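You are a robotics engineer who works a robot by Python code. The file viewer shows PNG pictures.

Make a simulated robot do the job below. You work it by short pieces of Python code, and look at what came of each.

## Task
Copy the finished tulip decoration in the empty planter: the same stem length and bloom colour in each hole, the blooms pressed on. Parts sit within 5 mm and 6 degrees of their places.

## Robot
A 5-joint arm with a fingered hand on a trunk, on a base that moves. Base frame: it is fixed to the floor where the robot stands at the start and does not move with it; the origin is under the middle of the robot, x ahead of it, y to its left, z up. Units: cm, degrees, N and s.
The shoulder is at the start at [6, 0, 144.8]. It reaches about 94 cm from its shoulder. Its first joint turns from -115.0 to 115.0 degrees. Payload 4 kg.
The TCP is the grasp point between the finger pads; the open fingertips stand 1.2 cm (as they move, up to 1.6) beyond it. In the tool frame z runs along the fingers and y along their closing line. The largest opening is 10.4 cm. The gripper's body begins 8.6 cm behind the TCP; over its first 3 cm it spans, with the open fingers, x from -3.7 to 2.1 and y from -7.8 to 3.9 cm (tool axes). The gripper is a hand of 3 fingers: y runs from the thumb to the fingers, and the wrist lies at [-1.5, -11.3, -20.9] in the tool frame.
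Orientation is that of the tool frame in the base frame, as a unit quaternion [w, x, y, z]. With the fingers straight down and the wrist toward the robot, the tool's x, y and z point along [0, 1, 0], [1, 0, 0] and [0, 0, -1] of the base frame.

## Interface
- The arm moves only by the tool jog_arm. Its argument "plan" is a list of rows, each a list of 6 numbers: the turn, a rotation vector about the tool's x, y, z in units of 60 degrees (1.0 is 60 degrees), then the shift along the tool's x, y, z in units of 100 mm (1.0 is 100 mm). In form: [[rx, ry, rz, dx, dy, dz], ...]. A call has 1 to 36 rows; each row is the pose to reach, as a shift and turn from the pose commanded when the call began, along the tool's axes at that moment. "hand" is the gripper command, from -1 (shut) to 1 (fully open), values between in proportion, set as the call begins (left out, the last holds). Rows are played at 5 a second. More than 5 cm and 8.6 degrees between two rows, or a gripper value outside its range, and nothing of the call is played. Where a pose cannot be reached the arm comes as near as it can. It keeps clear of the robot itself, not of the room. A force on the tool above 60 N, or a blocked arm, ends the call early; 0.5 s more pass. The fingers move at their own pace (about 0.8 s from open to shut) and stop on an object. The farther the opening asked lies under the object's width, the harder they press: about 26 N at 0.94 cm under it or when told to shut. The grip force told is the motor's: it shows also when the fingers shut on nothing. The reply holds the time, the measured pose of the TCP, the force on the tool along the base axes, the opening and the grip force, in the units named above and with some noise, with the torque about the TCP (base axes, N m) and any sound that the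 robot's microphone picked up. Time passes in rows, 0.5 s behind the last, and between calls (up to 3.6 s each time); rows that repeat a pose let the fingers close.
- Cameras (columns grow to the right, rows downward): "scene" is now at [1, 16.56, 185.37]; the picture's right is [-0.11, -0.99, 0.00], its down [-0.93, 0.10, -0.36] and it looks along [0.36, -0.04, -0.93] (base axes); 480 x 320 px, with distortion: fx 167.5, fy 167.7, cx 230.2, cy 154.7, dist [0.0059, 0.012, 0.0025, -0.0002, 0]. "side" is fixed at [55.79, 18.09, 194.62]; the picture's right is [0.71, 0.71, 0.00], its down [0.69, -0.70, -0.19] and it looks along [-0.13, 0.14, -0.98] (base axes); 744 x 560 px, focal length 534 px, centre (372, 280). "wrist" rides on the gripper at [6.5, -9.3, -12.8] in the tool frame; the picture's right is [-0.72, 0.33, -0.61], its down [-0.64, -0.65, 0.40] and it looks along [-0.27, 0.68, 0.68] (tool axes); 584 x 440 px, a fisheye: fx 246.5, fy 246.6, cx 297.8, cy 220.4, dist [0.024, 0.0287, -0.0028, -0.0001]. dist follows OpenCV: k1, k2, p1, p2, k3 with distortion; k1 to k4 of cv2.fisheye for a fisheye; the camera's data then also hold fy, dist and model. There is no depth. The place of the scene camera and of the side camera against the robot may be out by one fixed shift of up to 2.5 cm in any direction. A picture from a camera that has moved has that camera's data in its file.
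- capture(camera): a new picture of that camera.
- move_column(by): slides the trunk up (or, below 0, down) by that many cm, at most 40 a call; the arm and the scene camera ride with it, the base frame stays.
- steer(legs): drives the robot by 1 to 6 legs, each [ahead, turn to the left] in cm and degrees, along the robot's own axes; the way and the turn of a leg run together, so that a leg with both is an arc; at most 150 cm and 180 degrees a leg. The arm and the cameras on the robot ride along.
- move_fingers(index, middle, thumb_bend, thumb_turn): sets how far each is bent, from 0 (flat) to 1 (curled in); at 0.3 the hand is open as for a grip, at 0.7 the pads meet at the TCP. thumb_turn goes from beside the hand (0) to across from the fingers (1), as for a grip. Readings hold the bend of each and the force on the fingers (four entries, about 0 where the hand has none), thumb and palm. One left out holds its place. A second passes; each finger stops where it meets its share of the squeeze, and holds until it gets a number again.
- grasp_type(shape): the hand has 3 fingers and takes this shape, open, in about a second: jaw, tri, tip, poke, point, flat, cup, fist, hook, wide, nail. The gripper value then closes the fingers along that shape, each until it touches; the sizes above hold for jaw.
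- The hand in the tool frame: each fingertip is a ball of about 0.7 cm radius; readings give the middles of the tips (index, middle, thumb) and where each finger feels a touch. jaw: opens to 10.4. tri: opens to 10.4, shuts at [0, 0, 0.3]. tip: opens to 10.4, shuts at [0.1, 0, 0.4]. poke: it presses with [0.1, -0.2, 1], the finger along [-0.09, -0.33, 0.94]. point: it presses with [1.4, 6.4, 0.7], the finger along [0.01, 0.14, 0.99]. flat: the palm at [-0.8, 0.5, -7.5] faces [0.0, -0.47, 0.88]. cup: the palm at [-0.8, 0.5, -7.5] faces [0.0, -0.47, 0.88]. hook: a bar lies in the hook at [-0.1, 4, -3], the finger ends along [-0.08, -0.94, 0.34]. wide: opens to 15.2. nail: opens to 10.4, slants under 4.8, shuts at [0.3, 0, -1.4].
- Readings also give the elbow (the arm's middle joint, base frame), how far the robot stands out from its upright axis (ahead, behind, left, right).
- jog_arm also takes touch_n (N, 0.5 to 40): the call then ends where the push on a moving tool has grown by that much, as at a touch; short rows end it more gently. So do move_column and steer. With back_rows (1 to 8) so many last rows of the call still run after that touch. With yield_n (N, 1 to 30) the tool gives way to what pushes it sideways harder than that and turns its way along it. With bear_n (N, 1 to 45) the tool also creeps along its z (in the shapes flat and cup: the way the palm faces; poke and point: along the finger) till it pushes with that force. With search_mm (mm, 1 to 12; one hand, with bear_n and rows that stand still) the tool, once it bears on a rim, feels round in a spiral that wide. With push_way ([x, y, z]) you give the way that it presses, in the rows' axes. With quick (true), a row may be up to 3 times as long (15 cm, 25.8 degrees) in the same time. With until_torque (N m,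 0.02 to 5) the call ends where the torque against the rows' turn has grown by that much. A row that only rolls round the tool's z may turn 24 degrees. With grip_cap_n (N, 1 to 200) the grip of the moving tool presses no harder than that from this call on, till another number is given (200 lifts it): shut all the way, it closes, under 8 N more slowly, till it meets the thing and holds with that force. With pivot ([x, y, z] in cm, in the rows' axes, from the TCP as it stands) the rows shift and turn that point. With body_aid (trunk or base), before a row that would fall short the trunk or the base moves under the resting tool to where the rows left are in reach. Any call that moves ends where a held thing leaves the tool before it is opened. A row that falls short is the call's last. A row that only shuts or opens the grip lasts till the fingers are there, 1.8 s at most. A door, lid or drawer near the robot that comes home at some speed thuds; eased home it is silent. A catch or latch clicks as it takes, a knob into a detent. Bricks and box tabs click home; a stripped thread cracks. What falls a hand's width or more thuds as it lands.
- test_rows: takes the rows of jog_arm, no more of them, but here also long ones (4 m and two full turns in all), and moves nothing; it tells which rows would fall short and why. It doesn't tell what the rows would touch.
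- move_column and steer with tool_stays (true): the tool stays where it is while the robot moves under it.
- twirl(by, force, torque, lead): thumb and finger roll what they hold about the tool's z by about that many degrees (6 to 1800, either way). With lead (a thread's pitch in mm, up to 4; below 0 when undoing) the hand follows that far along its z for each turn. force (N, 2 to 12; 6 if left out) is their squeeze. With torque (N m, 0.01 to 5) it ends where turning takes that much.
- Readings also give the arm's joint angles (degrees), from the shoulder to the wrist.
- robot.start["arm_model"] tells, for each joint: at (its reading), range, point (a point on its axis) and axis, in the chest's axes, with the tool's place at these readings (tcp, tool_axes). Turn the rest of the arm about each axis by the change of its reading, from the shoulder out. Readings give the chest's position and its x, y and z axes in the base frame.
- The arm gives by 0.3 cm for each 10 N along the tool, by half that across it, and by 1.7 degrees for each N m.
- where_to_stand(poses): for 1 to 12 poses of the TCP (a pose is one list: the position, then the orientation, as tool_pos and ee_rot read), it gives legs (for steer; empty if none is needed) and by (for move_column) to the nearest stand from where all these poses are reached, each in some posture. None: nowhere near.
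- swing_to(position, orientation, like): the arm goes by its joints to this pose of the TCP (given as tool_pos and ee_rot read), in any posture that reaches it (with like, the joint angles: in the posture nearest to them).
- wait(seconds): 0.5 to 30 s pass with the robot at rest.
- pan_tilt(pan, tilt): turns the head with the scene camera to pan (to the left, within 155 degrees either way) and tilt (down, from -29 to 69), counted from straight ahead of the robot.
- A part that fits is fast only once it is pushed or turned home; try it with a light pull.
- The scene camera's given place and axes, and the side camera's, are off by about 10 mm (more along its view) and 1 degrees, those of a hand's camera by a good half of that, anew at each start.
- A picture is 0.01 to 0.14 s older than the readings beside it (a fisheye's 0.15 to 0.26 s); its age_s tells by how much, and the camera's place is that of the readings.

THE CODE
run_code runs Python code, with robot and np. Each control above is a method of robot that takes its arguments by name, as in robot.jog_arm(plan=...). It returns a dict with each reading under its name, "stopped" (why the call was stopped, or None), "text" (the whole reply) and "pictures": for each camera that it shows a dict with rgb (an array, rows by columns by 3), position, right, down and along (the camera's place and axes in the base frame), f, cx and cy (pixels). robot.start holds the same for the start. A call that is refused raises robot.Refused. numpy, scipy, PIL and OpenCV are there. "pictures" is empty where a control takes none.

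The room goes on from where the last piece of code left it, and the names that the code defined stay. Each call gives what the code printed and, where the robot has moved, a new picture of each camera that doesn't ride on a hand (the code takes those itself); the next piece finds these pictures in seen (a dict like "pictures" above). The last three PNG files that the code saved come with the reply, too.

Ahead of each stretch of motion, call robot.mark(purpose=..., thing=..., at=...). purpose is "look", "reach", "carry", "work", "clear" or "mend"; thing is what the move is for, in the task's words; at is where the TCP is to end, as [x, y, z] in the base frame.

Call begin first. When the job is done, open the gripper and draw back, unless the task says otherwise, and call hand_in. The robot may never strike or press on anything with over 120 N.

Request:
begin()

```text
The code runs in /workdir/runs/start0.
clock: 0.0
tool_pos: [13.7, 27.33, 95.61]
ee_rot: [0.021, 0.177, 0.953, 0.246]
ft_force: [0.2, 0.2, -0.1]
moment: [0.0, -0.01, -0.05]
grip_width: 10.35
grip_force: 0.1
shape: jaw
bend: [0.3, 0.3, 0.3, 0.97]
finger forces: [0.0, 0.0, 0.0, 0.0, 0.0, 0.0]
fingertips: [[0.63, 5.75, 0.3], [-1.11, 5.82, 0.36], [-0.06, -5.89, 0.19]]
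joint angles: [-70.8, 101.0, 0.0, 127.9, 0.0, -114.4, 3.0]
elbow: [16.92, 30.81, 134.69]
trunk travel left (down, up): [-96.1, 2.9]
robot x, y, heading: [0.15, 0.05, 0.2]
stands out: [28.6, 28.6, 39.0, 32.6]
chest position: [0.0, 0.03, 144.72]
chest axes: [[1.0, 0.0, 0.0], [0.0, 1.0, -0.0002], [0.0, 0.0002, 1.0]]
head pan, tilt: [-6.2, 68.8]
at 0 s; pictures: scene, side
```

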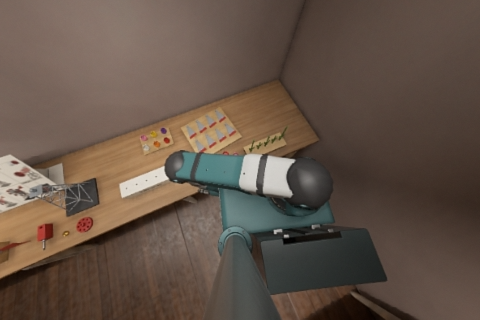

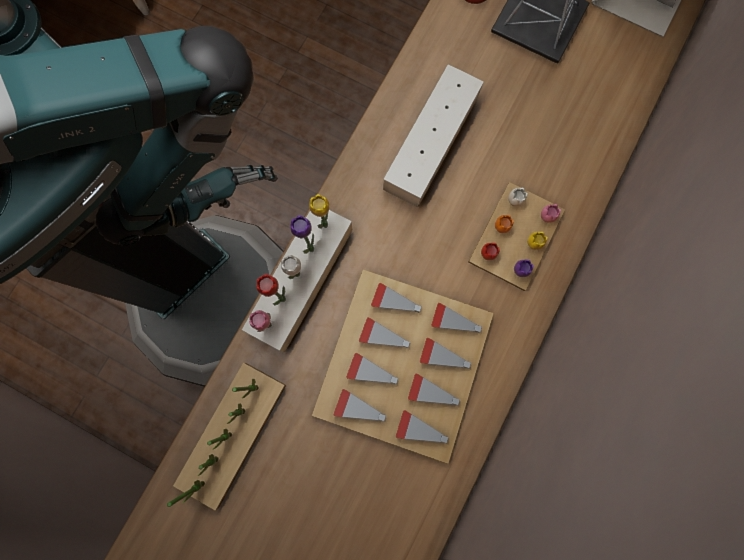

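```python
from PIL import Image
import cv2, json
s=robot.start
for k,v in s.items():
    if k=='pictures':
        for c,p in v.items():
            print(c,{kk:(vv if kk!='rgb' else vv.shape) for kk,vv in p.items()})
    else: print(k,':',v)
def save(rgb,name,box=None,k=1):
    im=Image.fromarray(rgb)
    if box: im=im.crop(box)
    if k!=1: im=im.resize((int(im.width*k),int(im.height*k)),Image.BICUBIC)
    im.save(name)
save(s['pictures']['side']['rgb'],'a.png',(150,170,400,530),3)
save(s['pictures']['side']['rgb'],'b.png',(360,40,600,320),4)
save(s['pictures']['scene']['rgb'],'c.png',(100,80,330,220),5)
print([m for m in dir(robot) if not m.startswith('_')])
```

```text
stopped : None
text : clock: 0.0
tool_pos: [13.7, 27.33, 95.61]
ee_rot: [0.021, 0.177, 0.953, 0.246]
ft_force: [0.2, 0.2, -0.1]
moment: [0.0, -0.01, -0.05]
grip_width: 10.35
grip_force: 0.1
shape: jaw
bend: [0.3, 0.3, 0.3, 0.97]
finger forces: [0.0, 0.0, 0.0, 0.0, 0.0, 0.0]
fingertips: [[0.63, 5.75, 0.3], [-1.11, 5.82, 0.36], [-0.06, -5.89, 0.19]]
joint angles: [-70.8, 101.0, 0.0, 127.9, 0.0, -114.4, 3.0]
elbow: [16.92, 30.81, 134.69]
trunk travel left (down, up): [-96.1, 2.9]
robot x, y, heading: [0.15, 0.05, 0.2]
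stands out: [28.6, 28.6, 39.0, 32.6]
chest position: [0.0, 0.03, 144.72]
chest axes: [[1.0, 0.0, 0.0], [0.0, 1.0, -0.0002], [0.0, 0.0002, 1.0]]
head pan, tilt: [-6.2, 68.8]
clock : 0.0
tool_pos : [13.7, 27.33, 95.61]
ee_rot : [0.021, 0.177, 0.953, 0.246]
ft_force : [0.2, 0.2, -0.1]
moment : [0.0, -0.01, -0.05]
grip_width : 10.35
grip_force : 0.1
shape : jaw
bend : [0.3, 0.3, 0.3, 0.97]
finger forces : [0.0, 0.0, 0.0, 0.0, 0.0, 0.0]
fingertips : [[0.63, 5.75, 0.3], [-1.11, 5.82, 0.36], [-0.06, -5.89, 0.19]]
joint angles : [-70.8, 101.0, 0.0, 127.9, 0.0, -114.4, 3.0]
elbow : [16.92, 30.81, 134.69]
trunk travel left (down, up) : [-96.1, 2.9]
robot x, y, heading : [0.15, 0.05, 0.2]
stands out : [28.6, 28.6, 39.0, 32.6]
chest position : [0.0, 0.03, 144.72]
chest axes : [[1.0, 0.0, 0.0], [0.0, 1.0, -0.0002], [0.0, 0.0002, 1.0]]
head pan, tilt : [-6.2, 68.8]
scene {'position': array([  1.  ,  16.56, 185.37]), 'right': array([-1.084e-01, -9.941e-01,  2.000e-04]), 'down': array([-0.9265,  0.1009, -0.3624]), 'along': array([ 0.3602, -0.0395, -0.932 ]), 'f': 167.5, 'cx': 230.2, 'cy': 154.7, 'fy': 167.7, 'dist': array([ 0.0059,  0.012 ,  0.0025, -0.0002,  0.    ]), 'model': 'radial', 'age_s': 0.043, 'rgb': (320, 480, 3)}
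wrist {'position': array([  3.15,  16.09, 102.7 ]), 'right': array([ 0.7016, -0.2669,  0.6607]), 'down': array([ 0.4389, -0.5686, -0.6958]), 'along': array([ 0.5614,  0.7781, -0.2818]), 'f': 246.5, 'cx': 297.8, 'cy': 220.4, 'fy': 246.6, 'dist': array([ 0.024 ,  0.0287, -0.0028, -0.0001]), 'model': 'fisheye', 'age_s': 0.213, 'rgb': (440, 584, 3)}
side {'position': array([ 55.79,  18.09, 194.62]), 'right': array([0.7091, 0.7051, 0.    ]), 'down': array([ 0.6922, -0.696 , -0.191 ]), 'along': array([-0.1347,  0.1354, -0.9816]), 'f': 533.5, 'cx': 372.0, 'cy': 280.0, 'age_s': 0.036, 'rgb': (560, 744, 3)}
arm_model : {'at': [-70.82, 100.98, 0.0, 127.86, 0.0, -114.4, 3.03], 'range': [[-112.0, 112.0], [-18.0, 155.0], [0.0, 0.0], [2.0, 147.0], [0.0, 0.0], [-115.0, 115.0], [-172.0, 172.0]], 'point': [[6.0, -0.03, -9.99], [6.0, -0.03, 0.01], [9.28, 9.41, -1.93], [16.71, 30.77, -10.12], [14.71, 25.02, -20.4], [8.75, 7.88, -36.28], [10.84, 13.9, -39.17]], 'axis': [[0.0, 0.0002, -1.0], [-0.9445, 0.3286, 0.0001], [0.0, 0.0, 0.0], [-0.9445, 0.3286, 0.0001], [0.0, 0.0, 0.0], [-0.9445, 0.3286, 0.0001], [0.2991, 0.8599, -0.4136]], 'slides': [False, False, False, False, False, False, False], 'tcp': [13.72, 27.33, -49.15], 'tool_axes': [[-0.936, 0.3487, 0.0481], [0.3283, 0.8152, 0.4772], [0.1272, 0.4624, -0.8775]]}
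['Refused', 'start']
at 0 s; pictures: a.png, b.png, c.png
```

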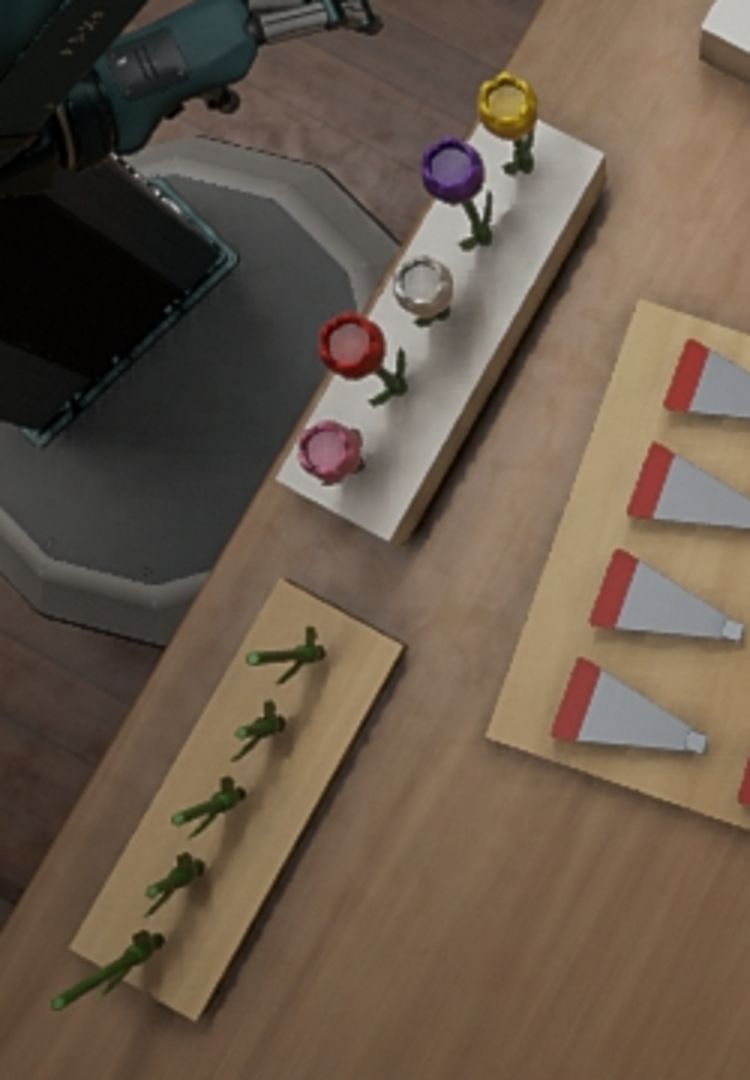

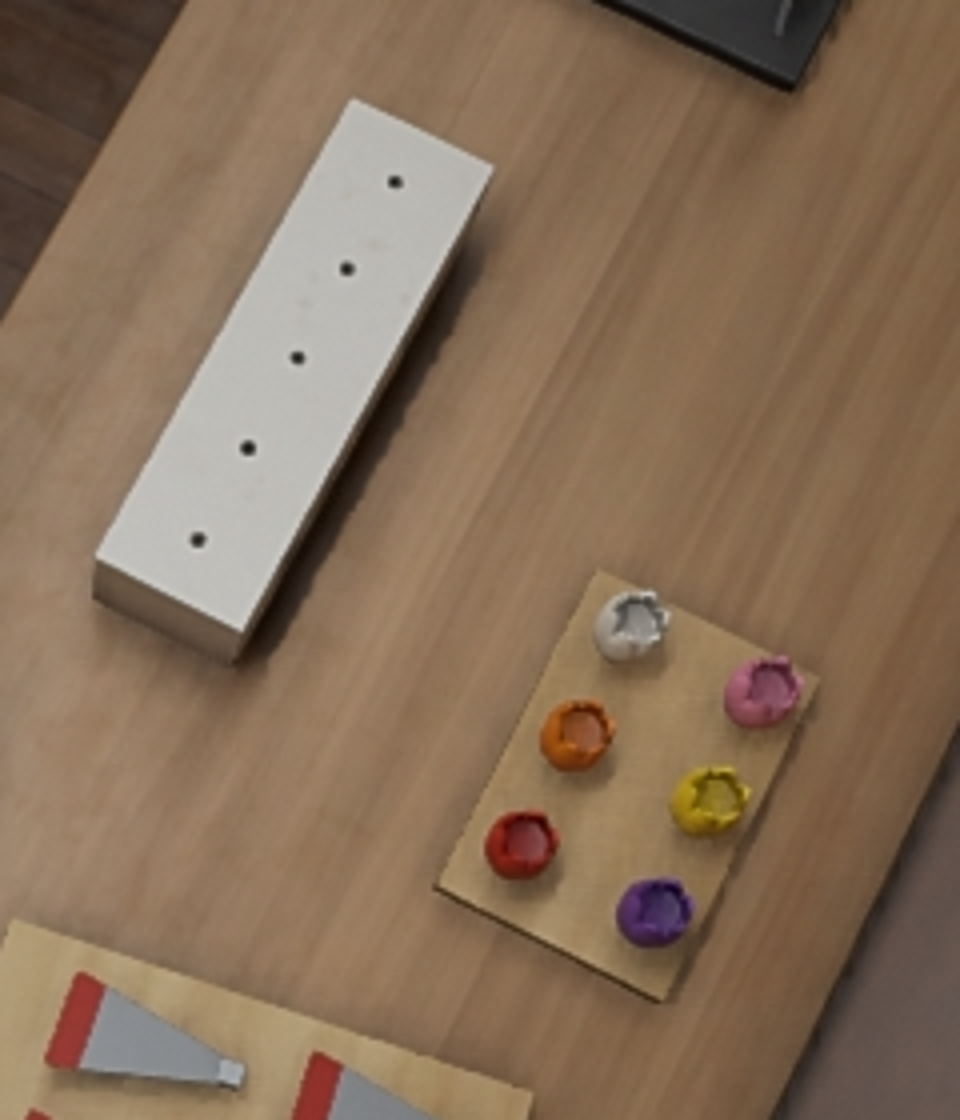

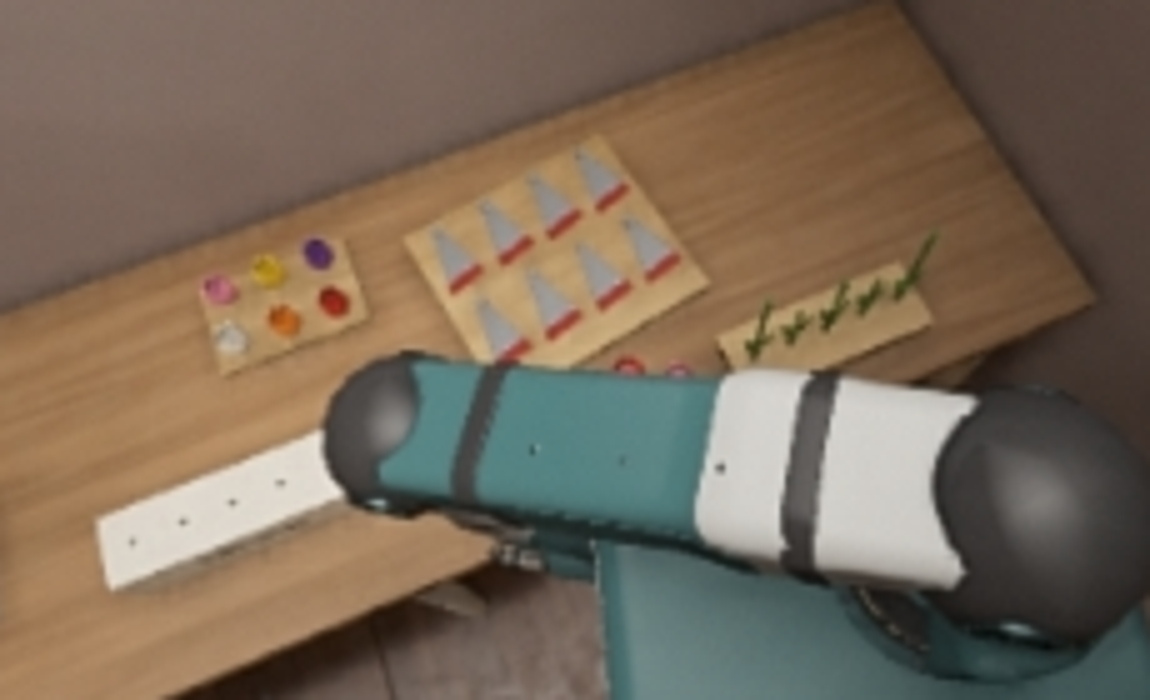

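```python
from scipy.spatial.transform import Rotation as Rot
from scipy.optimize import least_squares
np.set_printoptions(precision=3,suppress=True,linewidth=160)
def camR(p): return np.array([p['right'],p['down'],p['along']],float)
def proj(p,X):
    X=np.atleast_2d(np.array(X,float))
    c=(X-p['position'])@camR(p).T
    fx=p['f'];fy=p.get('fy',fx)
    m=p.get('model')
    if m=='fisheye':
        r=np.hypot(c[:,0],c[:,1]); th=np.arctan2(r,c[:,2]); k=p['dist']
        td=th*(1+k[0]*th**2+k[1]*th**4+k[2]*th**6+k[3]*th**8)
        x=c[:,0]/np.maximum(r,1e-9)*td;y=c[:,1]/np.maximum(r,1e-9)*td
    else:
        x=c[:,0]/c[:,2];y=c[:,1]/c[:,2]
        if m=='radial':
            k1,k2,p1,p2,k3=p['dist'];r2=x*x+y*y;g=1+k1*r2+k2*r2**2+k3*r2**3
            x,y=x*g+2*p1*x*y+p2*(r2+2*x*x),y*g+p1*(r2+2*y*y)+2*p2*x*y
    return np.stack([fx*x+p['cx'],fy*y+p['cy']],1)
def ray(p,uv):
    fx=p['f'];fy=p.get('fy',fx);m=p.get('model')
    x=(uv[0]-p['cx'])/fx;y=(uv[1]-p['cy'])/fy
    if m=='fisheye':
        td=np.hypot(x,y);th=td;k=p['dist']
        for _ in range(30):
            f=th*(1+k[0]*th**2+k[1]*th**4+k[2]*th**6+k[3]*th**8)-td
            df=1+3*k[0]*th**2+5*k[1]*th**4+7*k[2]*th**6+9*k[3]*th**8
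            th-=f/df
        d=np.array([x/max(td,1e-9)*np.sin(th),y/max(td,1e-9)*np.sin(th),np.cos(th)])
    else:
        if m=='radial':
            K=np.array([[fx,0,p['cx']],[0,fy,p['cy']],[0,0,1]])
            x,y=cv2.undistortPoints(np.array([[uv]],float),K,np.array(p['dist']))[0,0]
        d=np.array([x,y,1.]);d/=np.linalg.norm(d)
    d=d@camR(p);return d/np.linalg.norm(d)
def onz(p,uv,z):
    d=ray(p,uv);o=np.array(p['position']);return o+d*(z-o[2])/d[2]
def tri(obs):
    A=np.zeros((3,3));b=np.zeros(3)
    for p,uv in obs:
        d=ray(p,uv);M=np.eye(3)-np.outer(d,d);A+=M;b+=M@p['position']
    X=np.linalg.solve(A,b)
    return X,[np.linalg.norm(np.cross(ray(p,uv),X-p['position'])) for p,uv in obs]
P0=s['pictures'];sd=P0['side'];sc=P0['scene']
A=lambda x,y:(150+x/3-.33,170+y/3-.33)
B=lambda x,y:(360+x/4-.375,40+y/4-.375)
C=lambda x,y:(100+x/5-.4,80+y/5-.4)
pairs={'h5':(B(395,182),C(133,542)),'h4':(B(347,269),C(183,521)),'h3':(B(298,358),C(232,502)),'h2':(B(248,448),C(281,483)),
'pl_c1':(B(353,99),C(111,588)),'pl_c2':(B(494,167),C(96,520)),
'white':(B(638,617),C(229,337)),'pink':(B(770,686),C(218,288)),'orange':(B(583,731),C(283,319)),'yellow':(B(716,796),C(266,268)),'red':(B(527,840),C(333,299)),'purple':(B(660,908),C(318,252)),
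'tray1':(B(434,886),C(368,318)),'tray2':(B(597,571),C(224,374)),
'brd1':(A(487,738),C(709,283)),'brd2':((449,462),C(598,135)),'brd3':((493,313),C(404,238)),
'rack1':(A(405,648),C(717,337)),'rack2':(A(197,1020),C(898,263)),'rack3':(A(70,947),C(932,322)),
'tip1':(A(253,659),C(769,305)),'tip3':(A(178,819),C(845,284)),'tip5':(A(59,1002),C(936,234))}
for k,(a,b) in pairs.items():
    X,e=tri([(sd,a),(sc,b)]);print(k,X,np.round(e,2))
save(P0['wrist']['rgb'],'w.png',None,2)
```

```text
h5 [24.549 74.868 89.297] [1.24 1.24]
h4 [26.263 69.261 89.579] [1.18 1.18]
h3 [27.883 63.829 89.49 ] [1.12 1.12]
h2 [29.513 58.302 89.502] [1.1 1.1]
pl_c1 [19.611 76.725 89.372] [1.33 1.33]
pl_c2 [27.67  79.467 89.061] [1.2 1.2]
white [50.142 66.728 87.495] [1.08 1.08]
pink [57.569 68.849 87.237] [1.11 1.11]
orange [52.248 60.294 86.887] [1.08 1.08]
yellow [59.486 62.333 87.805] [0.93 0.93]
red [54.135 53.721 87.43 ] [1.06 1.06]
purple [61.394 55.892 87.434] [1.04 1.04]
tray1 [52.284 49.736 84.559] [0.73 0.73]
tray2 [46.612 68.715 84.04 ] [1.09 1.09]
brd1 [51.71   4.421 85.95 ] [0.91 0.91]
brd2 [76.893 17.121 86.193] [0.94 0.94]
brd3 [63.372 44.857 85.605] [0.89 0.89]
rack1 [43.671  4.564 86.307] [1. 1.]
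rack2 [ 51.171 -20.471  87.349] [1.06 1.06]
rack3 [ 42.209 -23.035  87.532] [0.92 0.92]
tip1 [ 39.843   0.24  102.534] [0.73 0.73]
tip3 [42.904 -9.411 99.591] [0.76 0.76]
tip5 [ 45.932 -19.248 103.68 ] [0.93 0.93]
at 0 s; pictures: w.png
```

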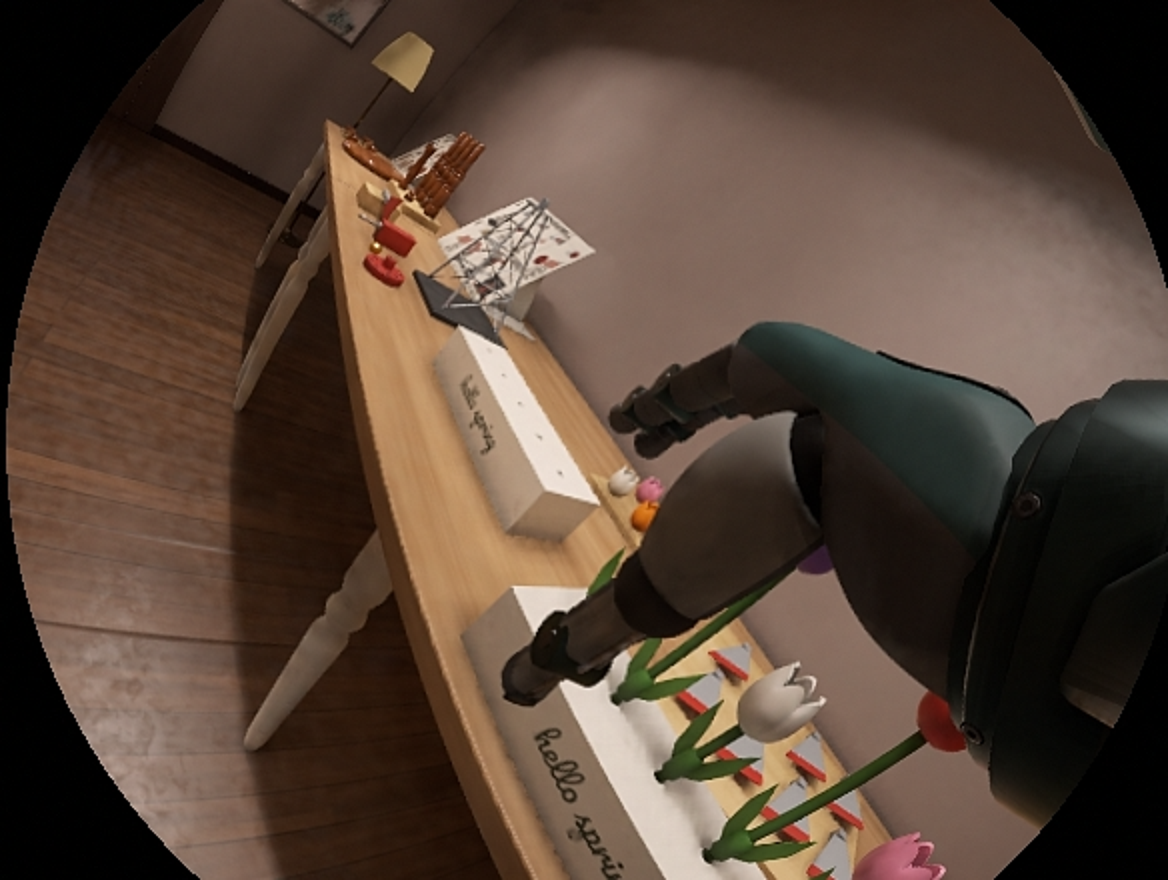

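```python
def cap(cam,n=4):
    ps=[];rs=[]
    for i in range(n):
        r=robot.capture(camera=cam);ps.append(r['pictures'][cam]);rs.append(r)
    p=dict(ps[-1]);p['rgb']=np.mean([q['rgb'].astype(float) for q in ps],0).round().astype(np.uint8)
    for k in ['position','right','down','along']:
        p[k]=np.mean([q[k] for q in ps],0)
    p['all_pos']=np.array([q['position'] for q in ps])
    p['reads']=[{k:v for k,v in r.items() if k not in('pictures',)} for r in rs]
    return p
W0=cap('wrist',4);S0=cap('side',4);H0=cap('scene',4)
print(W0['all_pos']);print(W0['reads'][0]);print(W0['reads'][-1]['text'])
save(W0['rgb'],'a.png',(220,220,500,440),4)
save(S0['rgb'],'b.png',(230,185,360,360),6)
save(S0['rgb'],'c.png',(155,355,295,520),6)
```

```text
[[  3.15  16.09 102.7 ]
 [  3.15  16.09 102.7 ]
 [  3.15  16.09 102.7 ]
 [  3.15  16.09 102.7 ]]
{'stopped': None, 'text': 'taken', 'taken': ''}
taken
at 0 s; pictures: a.png, b.png, c.png
```

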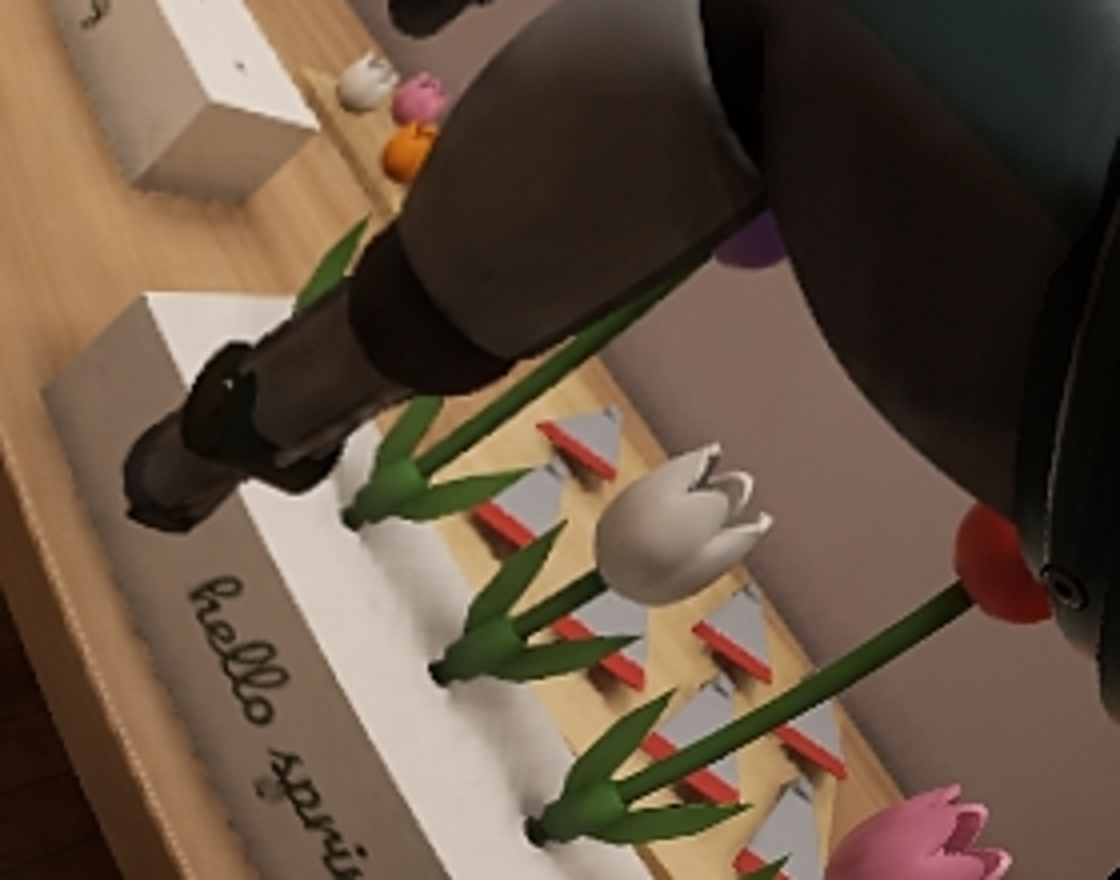

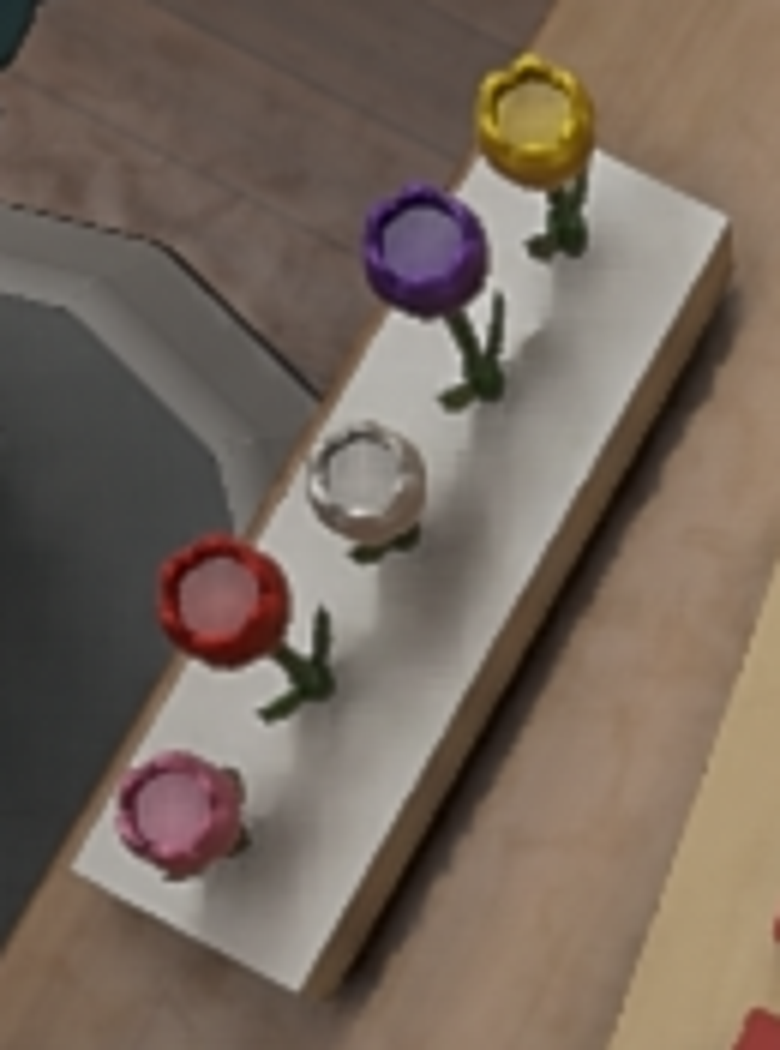

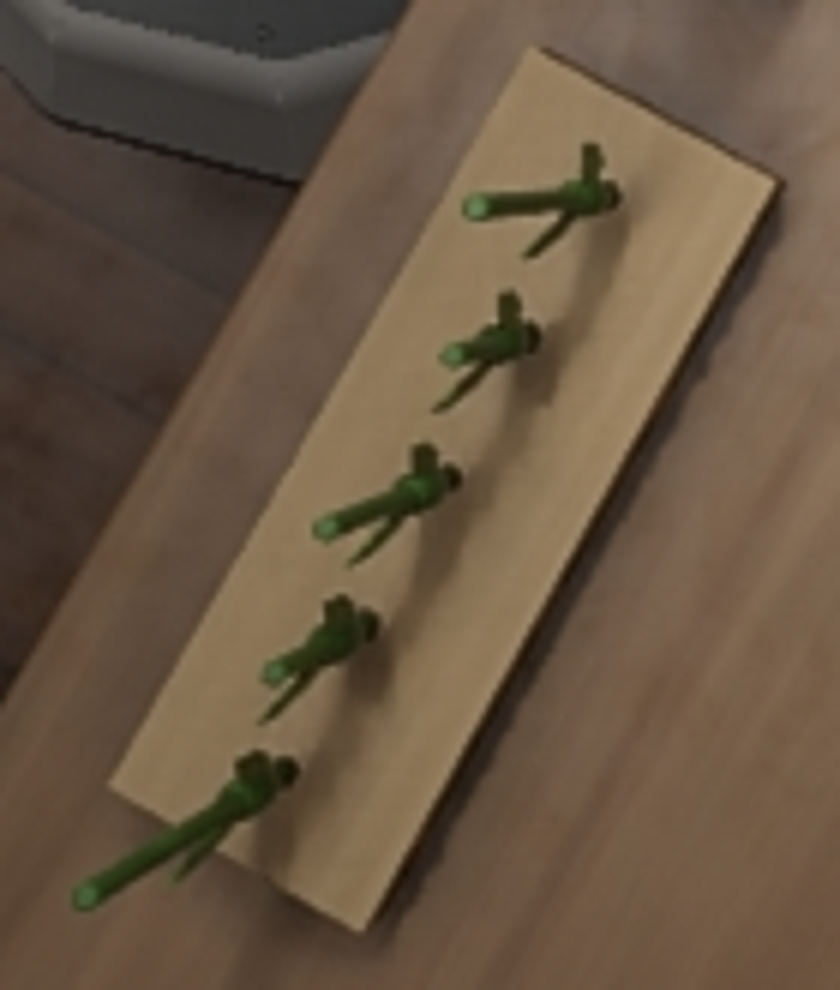

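```python
def zoom(p,box,k,name,pts=None,grid=0,gain=1.0):
    from PIL import ImageDraw
    rgb=np.clip((p['rgb']/255.)**(1/gain)*255,0,255).astype(np.uint8)
    im=Image.fromarray(rgb).crop(box);im=im.resize((int(im.width*k),int(im.height*k)),Image.BICUBIC)
    d=ImageDraw.Draw(im)
    f=lambda u,v:((u-box[0]+.5)*k-.5,(v-box[1]+.5)*k-.5)
    if grid:
        for u in range(-(-box[0]//grid)*grid,box[2],grid):
            x,_=f(u,0);d.line([(x,0),(x,8)],fill=(0,255,255));d.text((x+2,8),str(u),fill=(0,255,255))
        for v in range(-(-box[1]//grid)*grid,box[3],grid):
            _,y=f(0,v);d.line([(0,y),(8,y)],fill=(0,255,255));d.text((10,y-4),str(v),fill=(0,255,255))
    if pts is not None:
        for u,v in pts:
            x,y=f(u,v);d.line([(x-4,y),(x+4,y)],fill=(255,0,255));d.line([(x,y-4),(x,y+4)],fill=(255,0,255))
    if name: im.save(name)
    return im
def Z(box,k): return lambda x,y:(box[0]+(x+.5)/k-.5,box[1]+(y+.5)/k-.5)
zoom(W0,(205,150,345,290),7,'a.png')
zoom(S0,(375,55,495,215),7,'b.png')
zoom(H0,(110,140,210,215),10,'c.png')
```

```text
at 0 s; pictures: a.png, b.png, c.png
```

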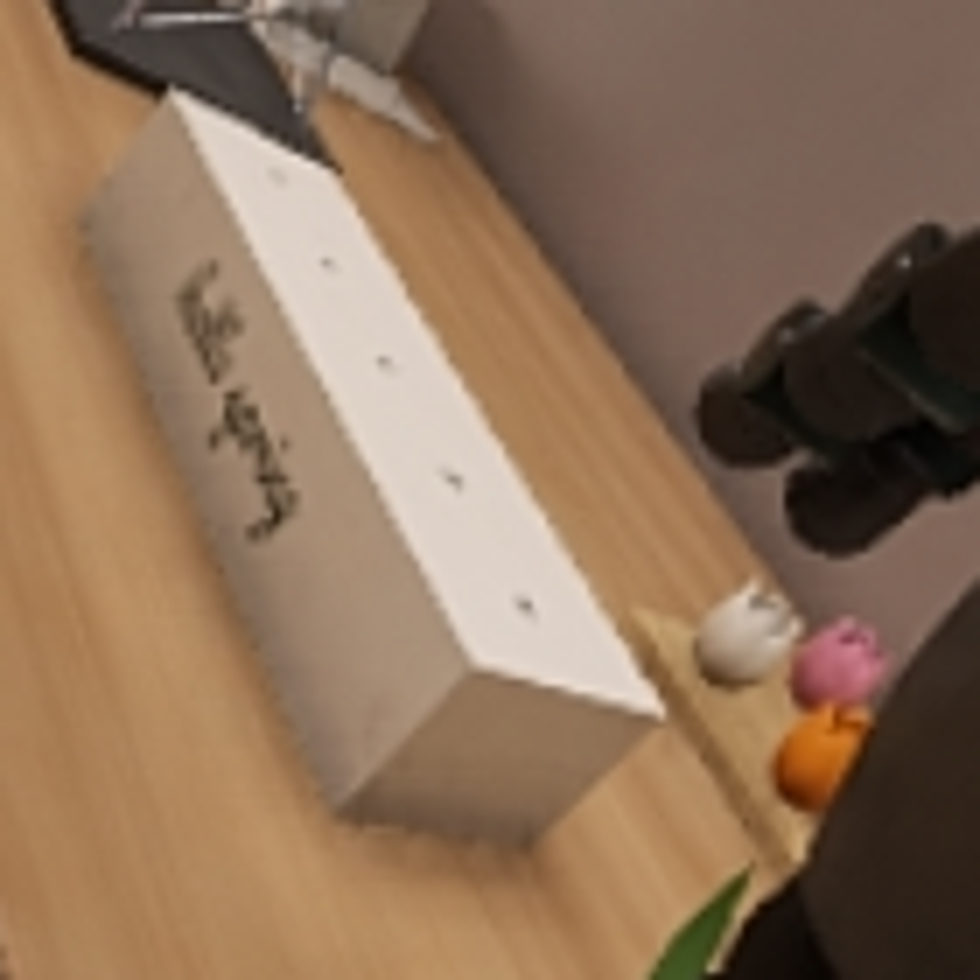

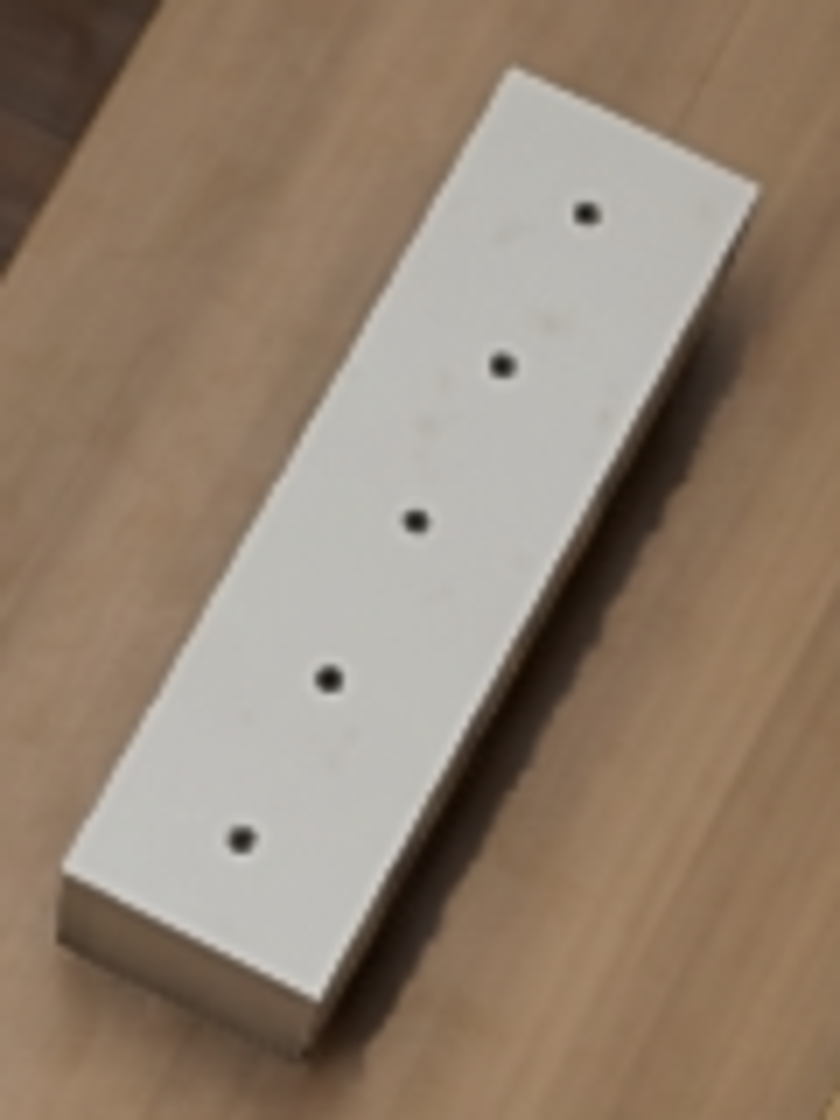

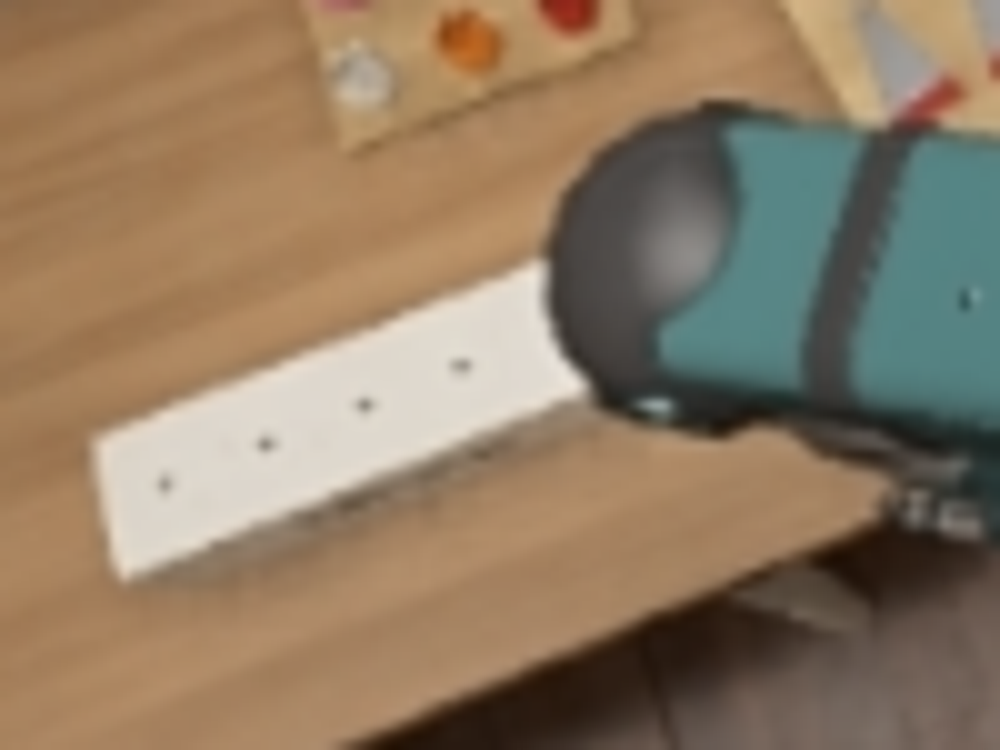

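```python
zw=Z((205,150),7);zs=Z((375,55),7);zh=Z((110,140),10)
zw2=Z((220,220),4);zs2=Z((230,185),6);zs3=Z((155,355),6)
OBS={
'h5':{'w':zw(277,176),'s':zs(586,213),'h':zh(166,484)},
'h4':{'w':zw(328,264),'s':zs(502,365),'h':zh(265,443)},
'h3':{'w':zw(385,363),'s':zs(415,521),'h':zh(364,404)},
'h2':{'w':zw(452,479),'s':zs(329,679),'h':zh(461,365)},
'h1':{'w':zw(525,606),'s':zs(241,839)},
'pFL':{'w':zw(170,88),'s':zs(512,64),'h':zh(122,583)},
'pBL':{'w':zw(335,175),'s':zs(762,186),'h':zh(92,440)},
'pFR':{'w':zw(473,664),'s':zs(61,868)},
'pBR':{'w':zw(667,718),'s':zs(320,1002)},
'pFRb':{'w':zw(335,812),'s':zs(57,942)},
'pBRb':{'w':zw(533,848),'s':zs(303,1060)},
'tray2':{'w':zw(633,607),'s':B(597,571),'h':zh(347,152)},
'mFL':{'w':zw2(146,293)},
'm3':{'w':zw2(350,519),'s':zs2(492,390)},
'm1':{'w':zw2(534,832),'s':zs2(322,688)},
'mwhite':{'w':zw2(665,527),'s':zs2(368,485)},
}
for k in ['white','pink','orange','yellow','red','purple','tray1','brd1','brd2','brd3','rack1','rack2','rack3','tip1','tip3','tip5']:
    OBS[k]={'s':pairs[k][0],'h':pairs[k][1]}
OBS['white']['w']=zw(752,628);OBS['pink']['w']=zw(843,660)
del OBS['mFL']
def adj(p,dx,rv):
    q=dict(p);R=Rot.from_rotvec(rv).as_matrix()
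    q['position']=p['position']+dx
    for k in['right','down','along']: q[k]=R@p[k]
    return q
CAM={'w':W0,'s':S0,'h':H0};names=list(OBS)
X0=np.array([tri([(CAM[c],uv) for c,uv in OBS[k].items()])[0] for k in names])
def unpack(x):
    return {c:adj(CAM[c],x[6*i:6*i+3],x[6*i+3:6*i+6]) for i,c in enumerate('wsh')},x[18:].reshape(-1,3)
def res(x):
    cs,X=unpack(x);r=[];D=dict(zip(names,X))
    for k,P in zip(names,X):
        w=1.5 if k in('white','pink','orange','yellow','red','purple','mwhite','m1','m3') else .4
        for c,uv in OBS[k].items(): r+=list((proj(cs[c],P)[0]-uv)/w)
    r+=list(x[0:3]/.35)+list(x[3:6]/np.radians(.4))+list(x[6:9]/1.5)+list(x[9:12]/np.radians(.7))+list(x[12:15]/1.5)+list(x[15:18]/np.radians(.7))
    top=['h1','h2','h3','h4','h5','pFL','pBL','pFR','pBR','m1','m3']
    zt=np.mean([D[k][2] for k in top]);r+=[(D[k][2]-zt)/.05 for k in top]
    r+=list((D['pFRb'][:2]-D['pFR'][:2])/.1)+list((D['pBRb'][:2]-D['pBR'][:2])/.1)
    for grp in (['brd1','brd2','brd3'],['rack1','rack2','rack3'],['tray1','tray2']):
        zt=np.mean([D[k][2] for k in grp]);r+=[(D[k][2]-zt)/.05 for k in grp]
    return np.array(r)
o=least_squares(res,np.r_[np.zeros(18),X0.ravel()])
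cs,X=unpack(o.x);print(o.cost);
for i,c in enumerate('wsh'):print(c,o.x[6*i:6*i+3],np.degrees(o.x[6*i+3:6*i+6]))
PT=dict(zip(names,X))
for k in names: print(k,PT[k],{c:np.round(proj(cs[c],PT[k])[0]-uv,1) for c,uv in OBS[k].items()})
```

```text
13.193478389308595
w [-0.012 -0.135  0.03 ] [0.018 0.01  0.014]
s [ 0.686  1.406 -0.075] [-0.396 -0.889 -0.014]
h [-0.461  1.083 -0.485] [ 0.873  0.56  -0.296]
h5 [24.962 80.092 82.607] {'w': array([0.2, 0.1]), 's': array([-0.1, -0.1]), 'h': array([-0.1,  0.2])}
h4 [26.735 74.265 82.613] {'w': array([0., 0.]), 's': array([0., 0.]), 'h': array([0.1, 0.2])}
h3 [28.463 68.38  82.618] {'w': array([-0. ,  0.1]), 's': array([ 0.1, -0. ]), 'h': array([0.1, 0.2])}
h2 [30.259 62.53  82.616] {'w': array([-0.1, -0. ]), 's': array([0.1, 0.1]), 'h': array([0. , 0.1])}
h1 [31.952 56.741 82.611] {'w': array([0.1, 0.2]), 's': array([-0. , -0.2])}
pFL [19.618 82.208 82.608] {'w': array([-0.1, -0.1]), 's': array([-0.1,  0.1]), 'h': array([-0.3, -0.3])}
pBL [28.447 84.828 82.617] {'w': array([-0.3, -0.3]), 's': array([0.1, 0.2]), 'h': array([ 0.1, -0.2])}
pFR [28.646 52.012 82.607] {'w': array([0.1, 0. ]), 's': array([ 0., -0.])}
pBR [37.457 54.642 82.6  ] {'w': array([-0. , -0.1]), 's': array([ 0.1, -0.2])}
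pFRb [28.677 52.013 75.956] {'w': array([-0. ,  0.1]), 's': array([-0.1, -0.1])}
pBRb [37.415 54.716 75.898] {'w': array([-0. , -0.4]), 's': array([-0.2,  0.7])}
tray2 [48.406 73.732 76.716] {'w': array([0.1, 0.4]), 's': array([-0. , -0.4]), 'h': array([-0. , -0.2])}
m3 [29.054 29.629 82.612] {'w': array([-0.2, -0.1]), 's': array([0. , 0.3])}
m1 [32.585 17.937 82.614] {'w': array([-0.3,  0.1]), 's': array([0.2, 0.2])}
mwhite [30.682 23.915 91.99 ] {'w': array([0.3, 0.5]), 's': array([ 0.5, -0.8])}
white [52.233 71.772 79.827] {'s': array([0. , 0.5]), 'h': array([-0.2,  0.4]), 'w': array([-0.2, -0.6])}
pink [60.13  74.074 79.754] {'s': array([-0.1,  0.2]), 'h': array([-0.5,  0.3]), 'w': array([ 0. , -0.1])}
orange [54.437 64.777 79.674] {'s': array([-0.1,  0.1]), 'h': array([-0.4,  0. ])}
yellow [62.142 66.836 80.692] {'s': array([-0.,  0.]), 'h': array([-0.1,  0. ])}
red [56.448 57.815 80.113] {'s': array([-0.1,  0.1]), 'h': array([-0.4,  0. ])}
purple [64.211 60.166 80.058] {'s': array([-0.1,  0.1]), 'h': array([-0.5,  0. ])}
tray1 [54.525 53.35  76.718] {'s': array([ 0.1, -0.1]), 'h': array([0.6, 0.1])}
brd1 [53.92   4.952 77.495] {'s': array([-0., -0.]), 'h': array([ 0. , -0.1])}
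brd2 [81.149 18.639 77.495] {'s': array([-0.1,  0. ]), 'h': array([-0.3, -0.1])}
brd3 [66.427 48.393 77.497] {'s': array([0., 0.]), 'h': array([-0.1,  0.2])}
rack1 [45.307  5.253 78.29 ] {'s': array([-0.1, -0. ]), 'h': array([-0.2, -0.3])}
rack2 [ 53.353 -21.966  78.294] {'s': array([-0.,  0.]), 'h': array([-0.1,  0.1])}
rack3 [ 43.646 -24.899  78.296] {'s': array([0.1, 0. ]), 'h': array([0.3, 0.2])}
tip1 [41.006  0.541 95.998] {'s': array([ 0., -0.]), 'h': array([ 0.1, -0. ])}
tip3 [44.289 -9.87  92.521] {'s': array([ 0., -0.]), 'h': array([ 0.2, -0. ])}
tip5 [ 47.485 -20.311  96.777] {'s': array([-0.1,  0.1]), 'h': array([-0.3,  0.1])}
at 0 s; pictures: none, as the robot has not moved
```

```python
tv=PT['h5']-PT['h1'];tv[2]=0;tv/=np.linalg.norm(tv);nv=np.array([tv[1],-tv[0],0]);print(tv,nv,np.degrees(np.arctan2(nv[1],nv[0])))
tn=lambda P:np.array([P@tv,P@nv,P[2]])
def onvert(p,uv,xy):
    d=ray(p,uv);o=np.array(p['position'])
    k=((np.array(xy[:2])-o[:2])@d[:2])/(d[:2]@d[:2]);Q=o+k*d
    return Q[2],np.linalg.norm(Q[:2]-xy[:2])
Sc,Wc,Hc=cs['s'],cs['w'],cs['h']
for k in names: print(k,tn(PT[k]))
step=(PT['m3']-PT['m1'])/2;print('step',step,np.linalg.norm(step))
M=[PT['m1']+step*(i-1) for i in range(5)]
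for i,(nm,uv) in enumerate([('pink',(171,808)),('red',(220,595)),('white',(363,476)),('purple',(421,243)),('yellow',(533,114))]):
    print(nm,tn(M[i]),onvert(Sc,zs2(*uv),M[i]))
print('wrist: white bloom bottom',onvert(Wc,zw2(601,582),M[2]),'top',onvert(Wc,zw2(745,487),M[2]),'red bottom',onvert(Wc,zw2(962,596),M[1]),'purple bottom',onvert(Wc,zw2(715,250),M[3]))
print('collar top',onvert(Wc,zw2(512,632),M[2]),'collar bottom',onvert(Wc,zw2(455,665),M[2]))
def onplane(p,uv,P,n):
    d=ray(p,uv);o=np.array(p['position']);return o+d*((P-o)@n)/(d@n)
for uv in [(567,520),(641,637)]: print('leaf tip',tn(onplane(Wc,zw2(*uv),M[2],nv))-tn(M[2]))
for uv in [(670,690),(752,806)]: print('leaf tip',tn(onplane(Wc,zw2(*uv),M[1],nv))-tn(M[1]))
RB=[onz(Sc,zs3(*uv),78.3) for uv in [(607,196),(527,338),(447,480),(366,625),(285,771)]]
for b,uv in zip(RB,[(477,208),(453,355),(326,528),(274,672),(86,897)]): print('rack',b,tn(b),onvert(Sc,zs3(*uv),b))
for uv in [(430,0),(108,558),(330,180)]: print('edge',tn(onz(Sc,uv,76)))
for uv in [(704,0),(440,558)]: print('back edge',tn(onz(Sc,uv,76)))
for uv in [(319,140),(279,80),(0,279)]: print('scene table',tn(onz(Hc,uv,76)))
print('tower',[tn(onz(Sc,uv,77)) for uv in [(491,30),(558,61)]])
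print('leg foot',tn(onz(Wc,(125,373),0)),tn(onz(Wc,(119,204),0)))
zoom(H0,(0,0,480,320),2.5,'a.png',gain=1.5)
zoom(S0,(0,0,420,560),2,'b.png',gain=1.8)
```

```text
[-0.287  0.958  0.   ] [0.958 0.287 0.   ] 16.665167692649906
h5 [69.569 46.882 82.607]
h4 [63.479 46.909 82.613]
h3 [57.346 46.877 82.618]
h2 [51.226 46.92  82.616]
h1 [45.195 46.882 82.611]
pFL [73.129 42.37  82.608]
pBL [73.107 51.579 82.617]
pFR [41.612 42.359 82.607]
pBR [41.605 51.554 82.6  ]
pFRb [41.604 42.388 75.956]
pBRb [41.688 51.535 75.898]
tray2 [56.753 67.517 76.716]
m3 [20.053 36.33  82.612]
m1 [ 7.839 36.361 82.614]
mwhite [14.112 36.252 91.99 ]
white [53.778 70.621 79.827]
pink [53.718 78.848 79.754]
orange [46.445 70.727 79.674]
yellow [46.207 78.699 80.692]
red [39.198 70.657 80.113]
purple [39.225 78.769 80.058]
tray1 [35.473 67.535 76.718]
brd1 [-10.719  53.075  77.495]
brd2 [-5.415 83.086 77.495]
brd3 [27.311 77.515 77.497]
rack1 [-7.961 44.91  78.29 ]
rack2 [-36.344  44.813  78.294]
rack3 [-36.37   34.672  78.296]
tip1 [-11.241  39.439  95.998]
tip3 [-22.156  39.599  92.521]
tip5 [-33.075  39.666  96.777]
step [-1.766  5.846 -0.001] 6.107115451268186
pink [ 1.731 36.376 82.615] (np.float64(93.94041333833766), np.float64(0.03324900628249631))
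red [ 7.839 36.361 82.614] (np.float64(102.10847899680591), np.float64(0.06064139956351207))
white [13.946 36.345 82.613] (np.float64(93.64638517629791), np.float64(0.023492404875245072))
purple [20.053 36.33  82.612] (np.float64(102.01016722794229), np.float64(0.09815245817737143))
yellow [26.16  36.315 82.612] (np.float64(97.82742234543633), np.float64(0.10025260390017517))
wrist: white bloom bottom (np.float64(89.3155388325224), np.float64(0.10306954853191981)) top (np.float64(94.59559857603907), np.float64(0.1453852107947773)) red bottom (np.float64(97.67278603964849), np.float64(0.043228391116908696)) purple bottom (np.float64(98.00185756336404), np.float64(0.29695806890716053))
collar top (np.float64(85.82590979266976), np.float64(0.0006622172429958311)) collar bottom (np.float64(83.36914421107078), np.float64(0.01852259396541848))
leaf tip [ 2.064 -0.     6.873]
leaf tip [-2.162  0.     6.813]
leaf tip [2.117 0.    6.653]
leaf tip [-2.157  0.     6.795]
rack [41.19   0.691 78.3  ] [-11.15   39.658  78.3  ] (np.float64(96.89938460319708), np.float64(0.059302301838684464))
rack [42.788 -4.649 78.3  ] [-16.724  39.657  78.3  ] (np.float64(88.40461648266654), np.float64(0.12247461589386681))
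rack [44.361 -9.908 78.3  ] [-22.213  39.657  78.3  ] (np.float64(92.55889578667222), np.float64(0.09982222003398486))
rack [ 45.96  -15.178  78.3  ] [-27.721  39.677  78.3  ] (np.float64(88.46254113515727), np.float64(0.09014861910256124))
rack [ 47.559 -20.389  78.3  ] [-33.172  39.714  78.3  ] (np.float64(96.8184311384702), np.float64(0.0722162582440003))
edge [90.756 29.641 76.   ]
edge [-55.538  29.907  76.   ]
edge [37.707 30.534 76.   ]
back edge [123.405  89.939  76.   ]
back edge [-23.36   90.294  76.   ]
scene table [-60.334  28.944  76.   ]
scene table [-61.212  88.527  76.   ]
scene table [139.666  28.433  76.   ]
tower [array([89.797, 46.767, 77.   ]), array([90.038, 64.69 , 77.   ])]
leg foot [45.882 35.942  0.   ] [147.461  36.677   0.   ]
at 0 s; pictures: a.png, b.png
```

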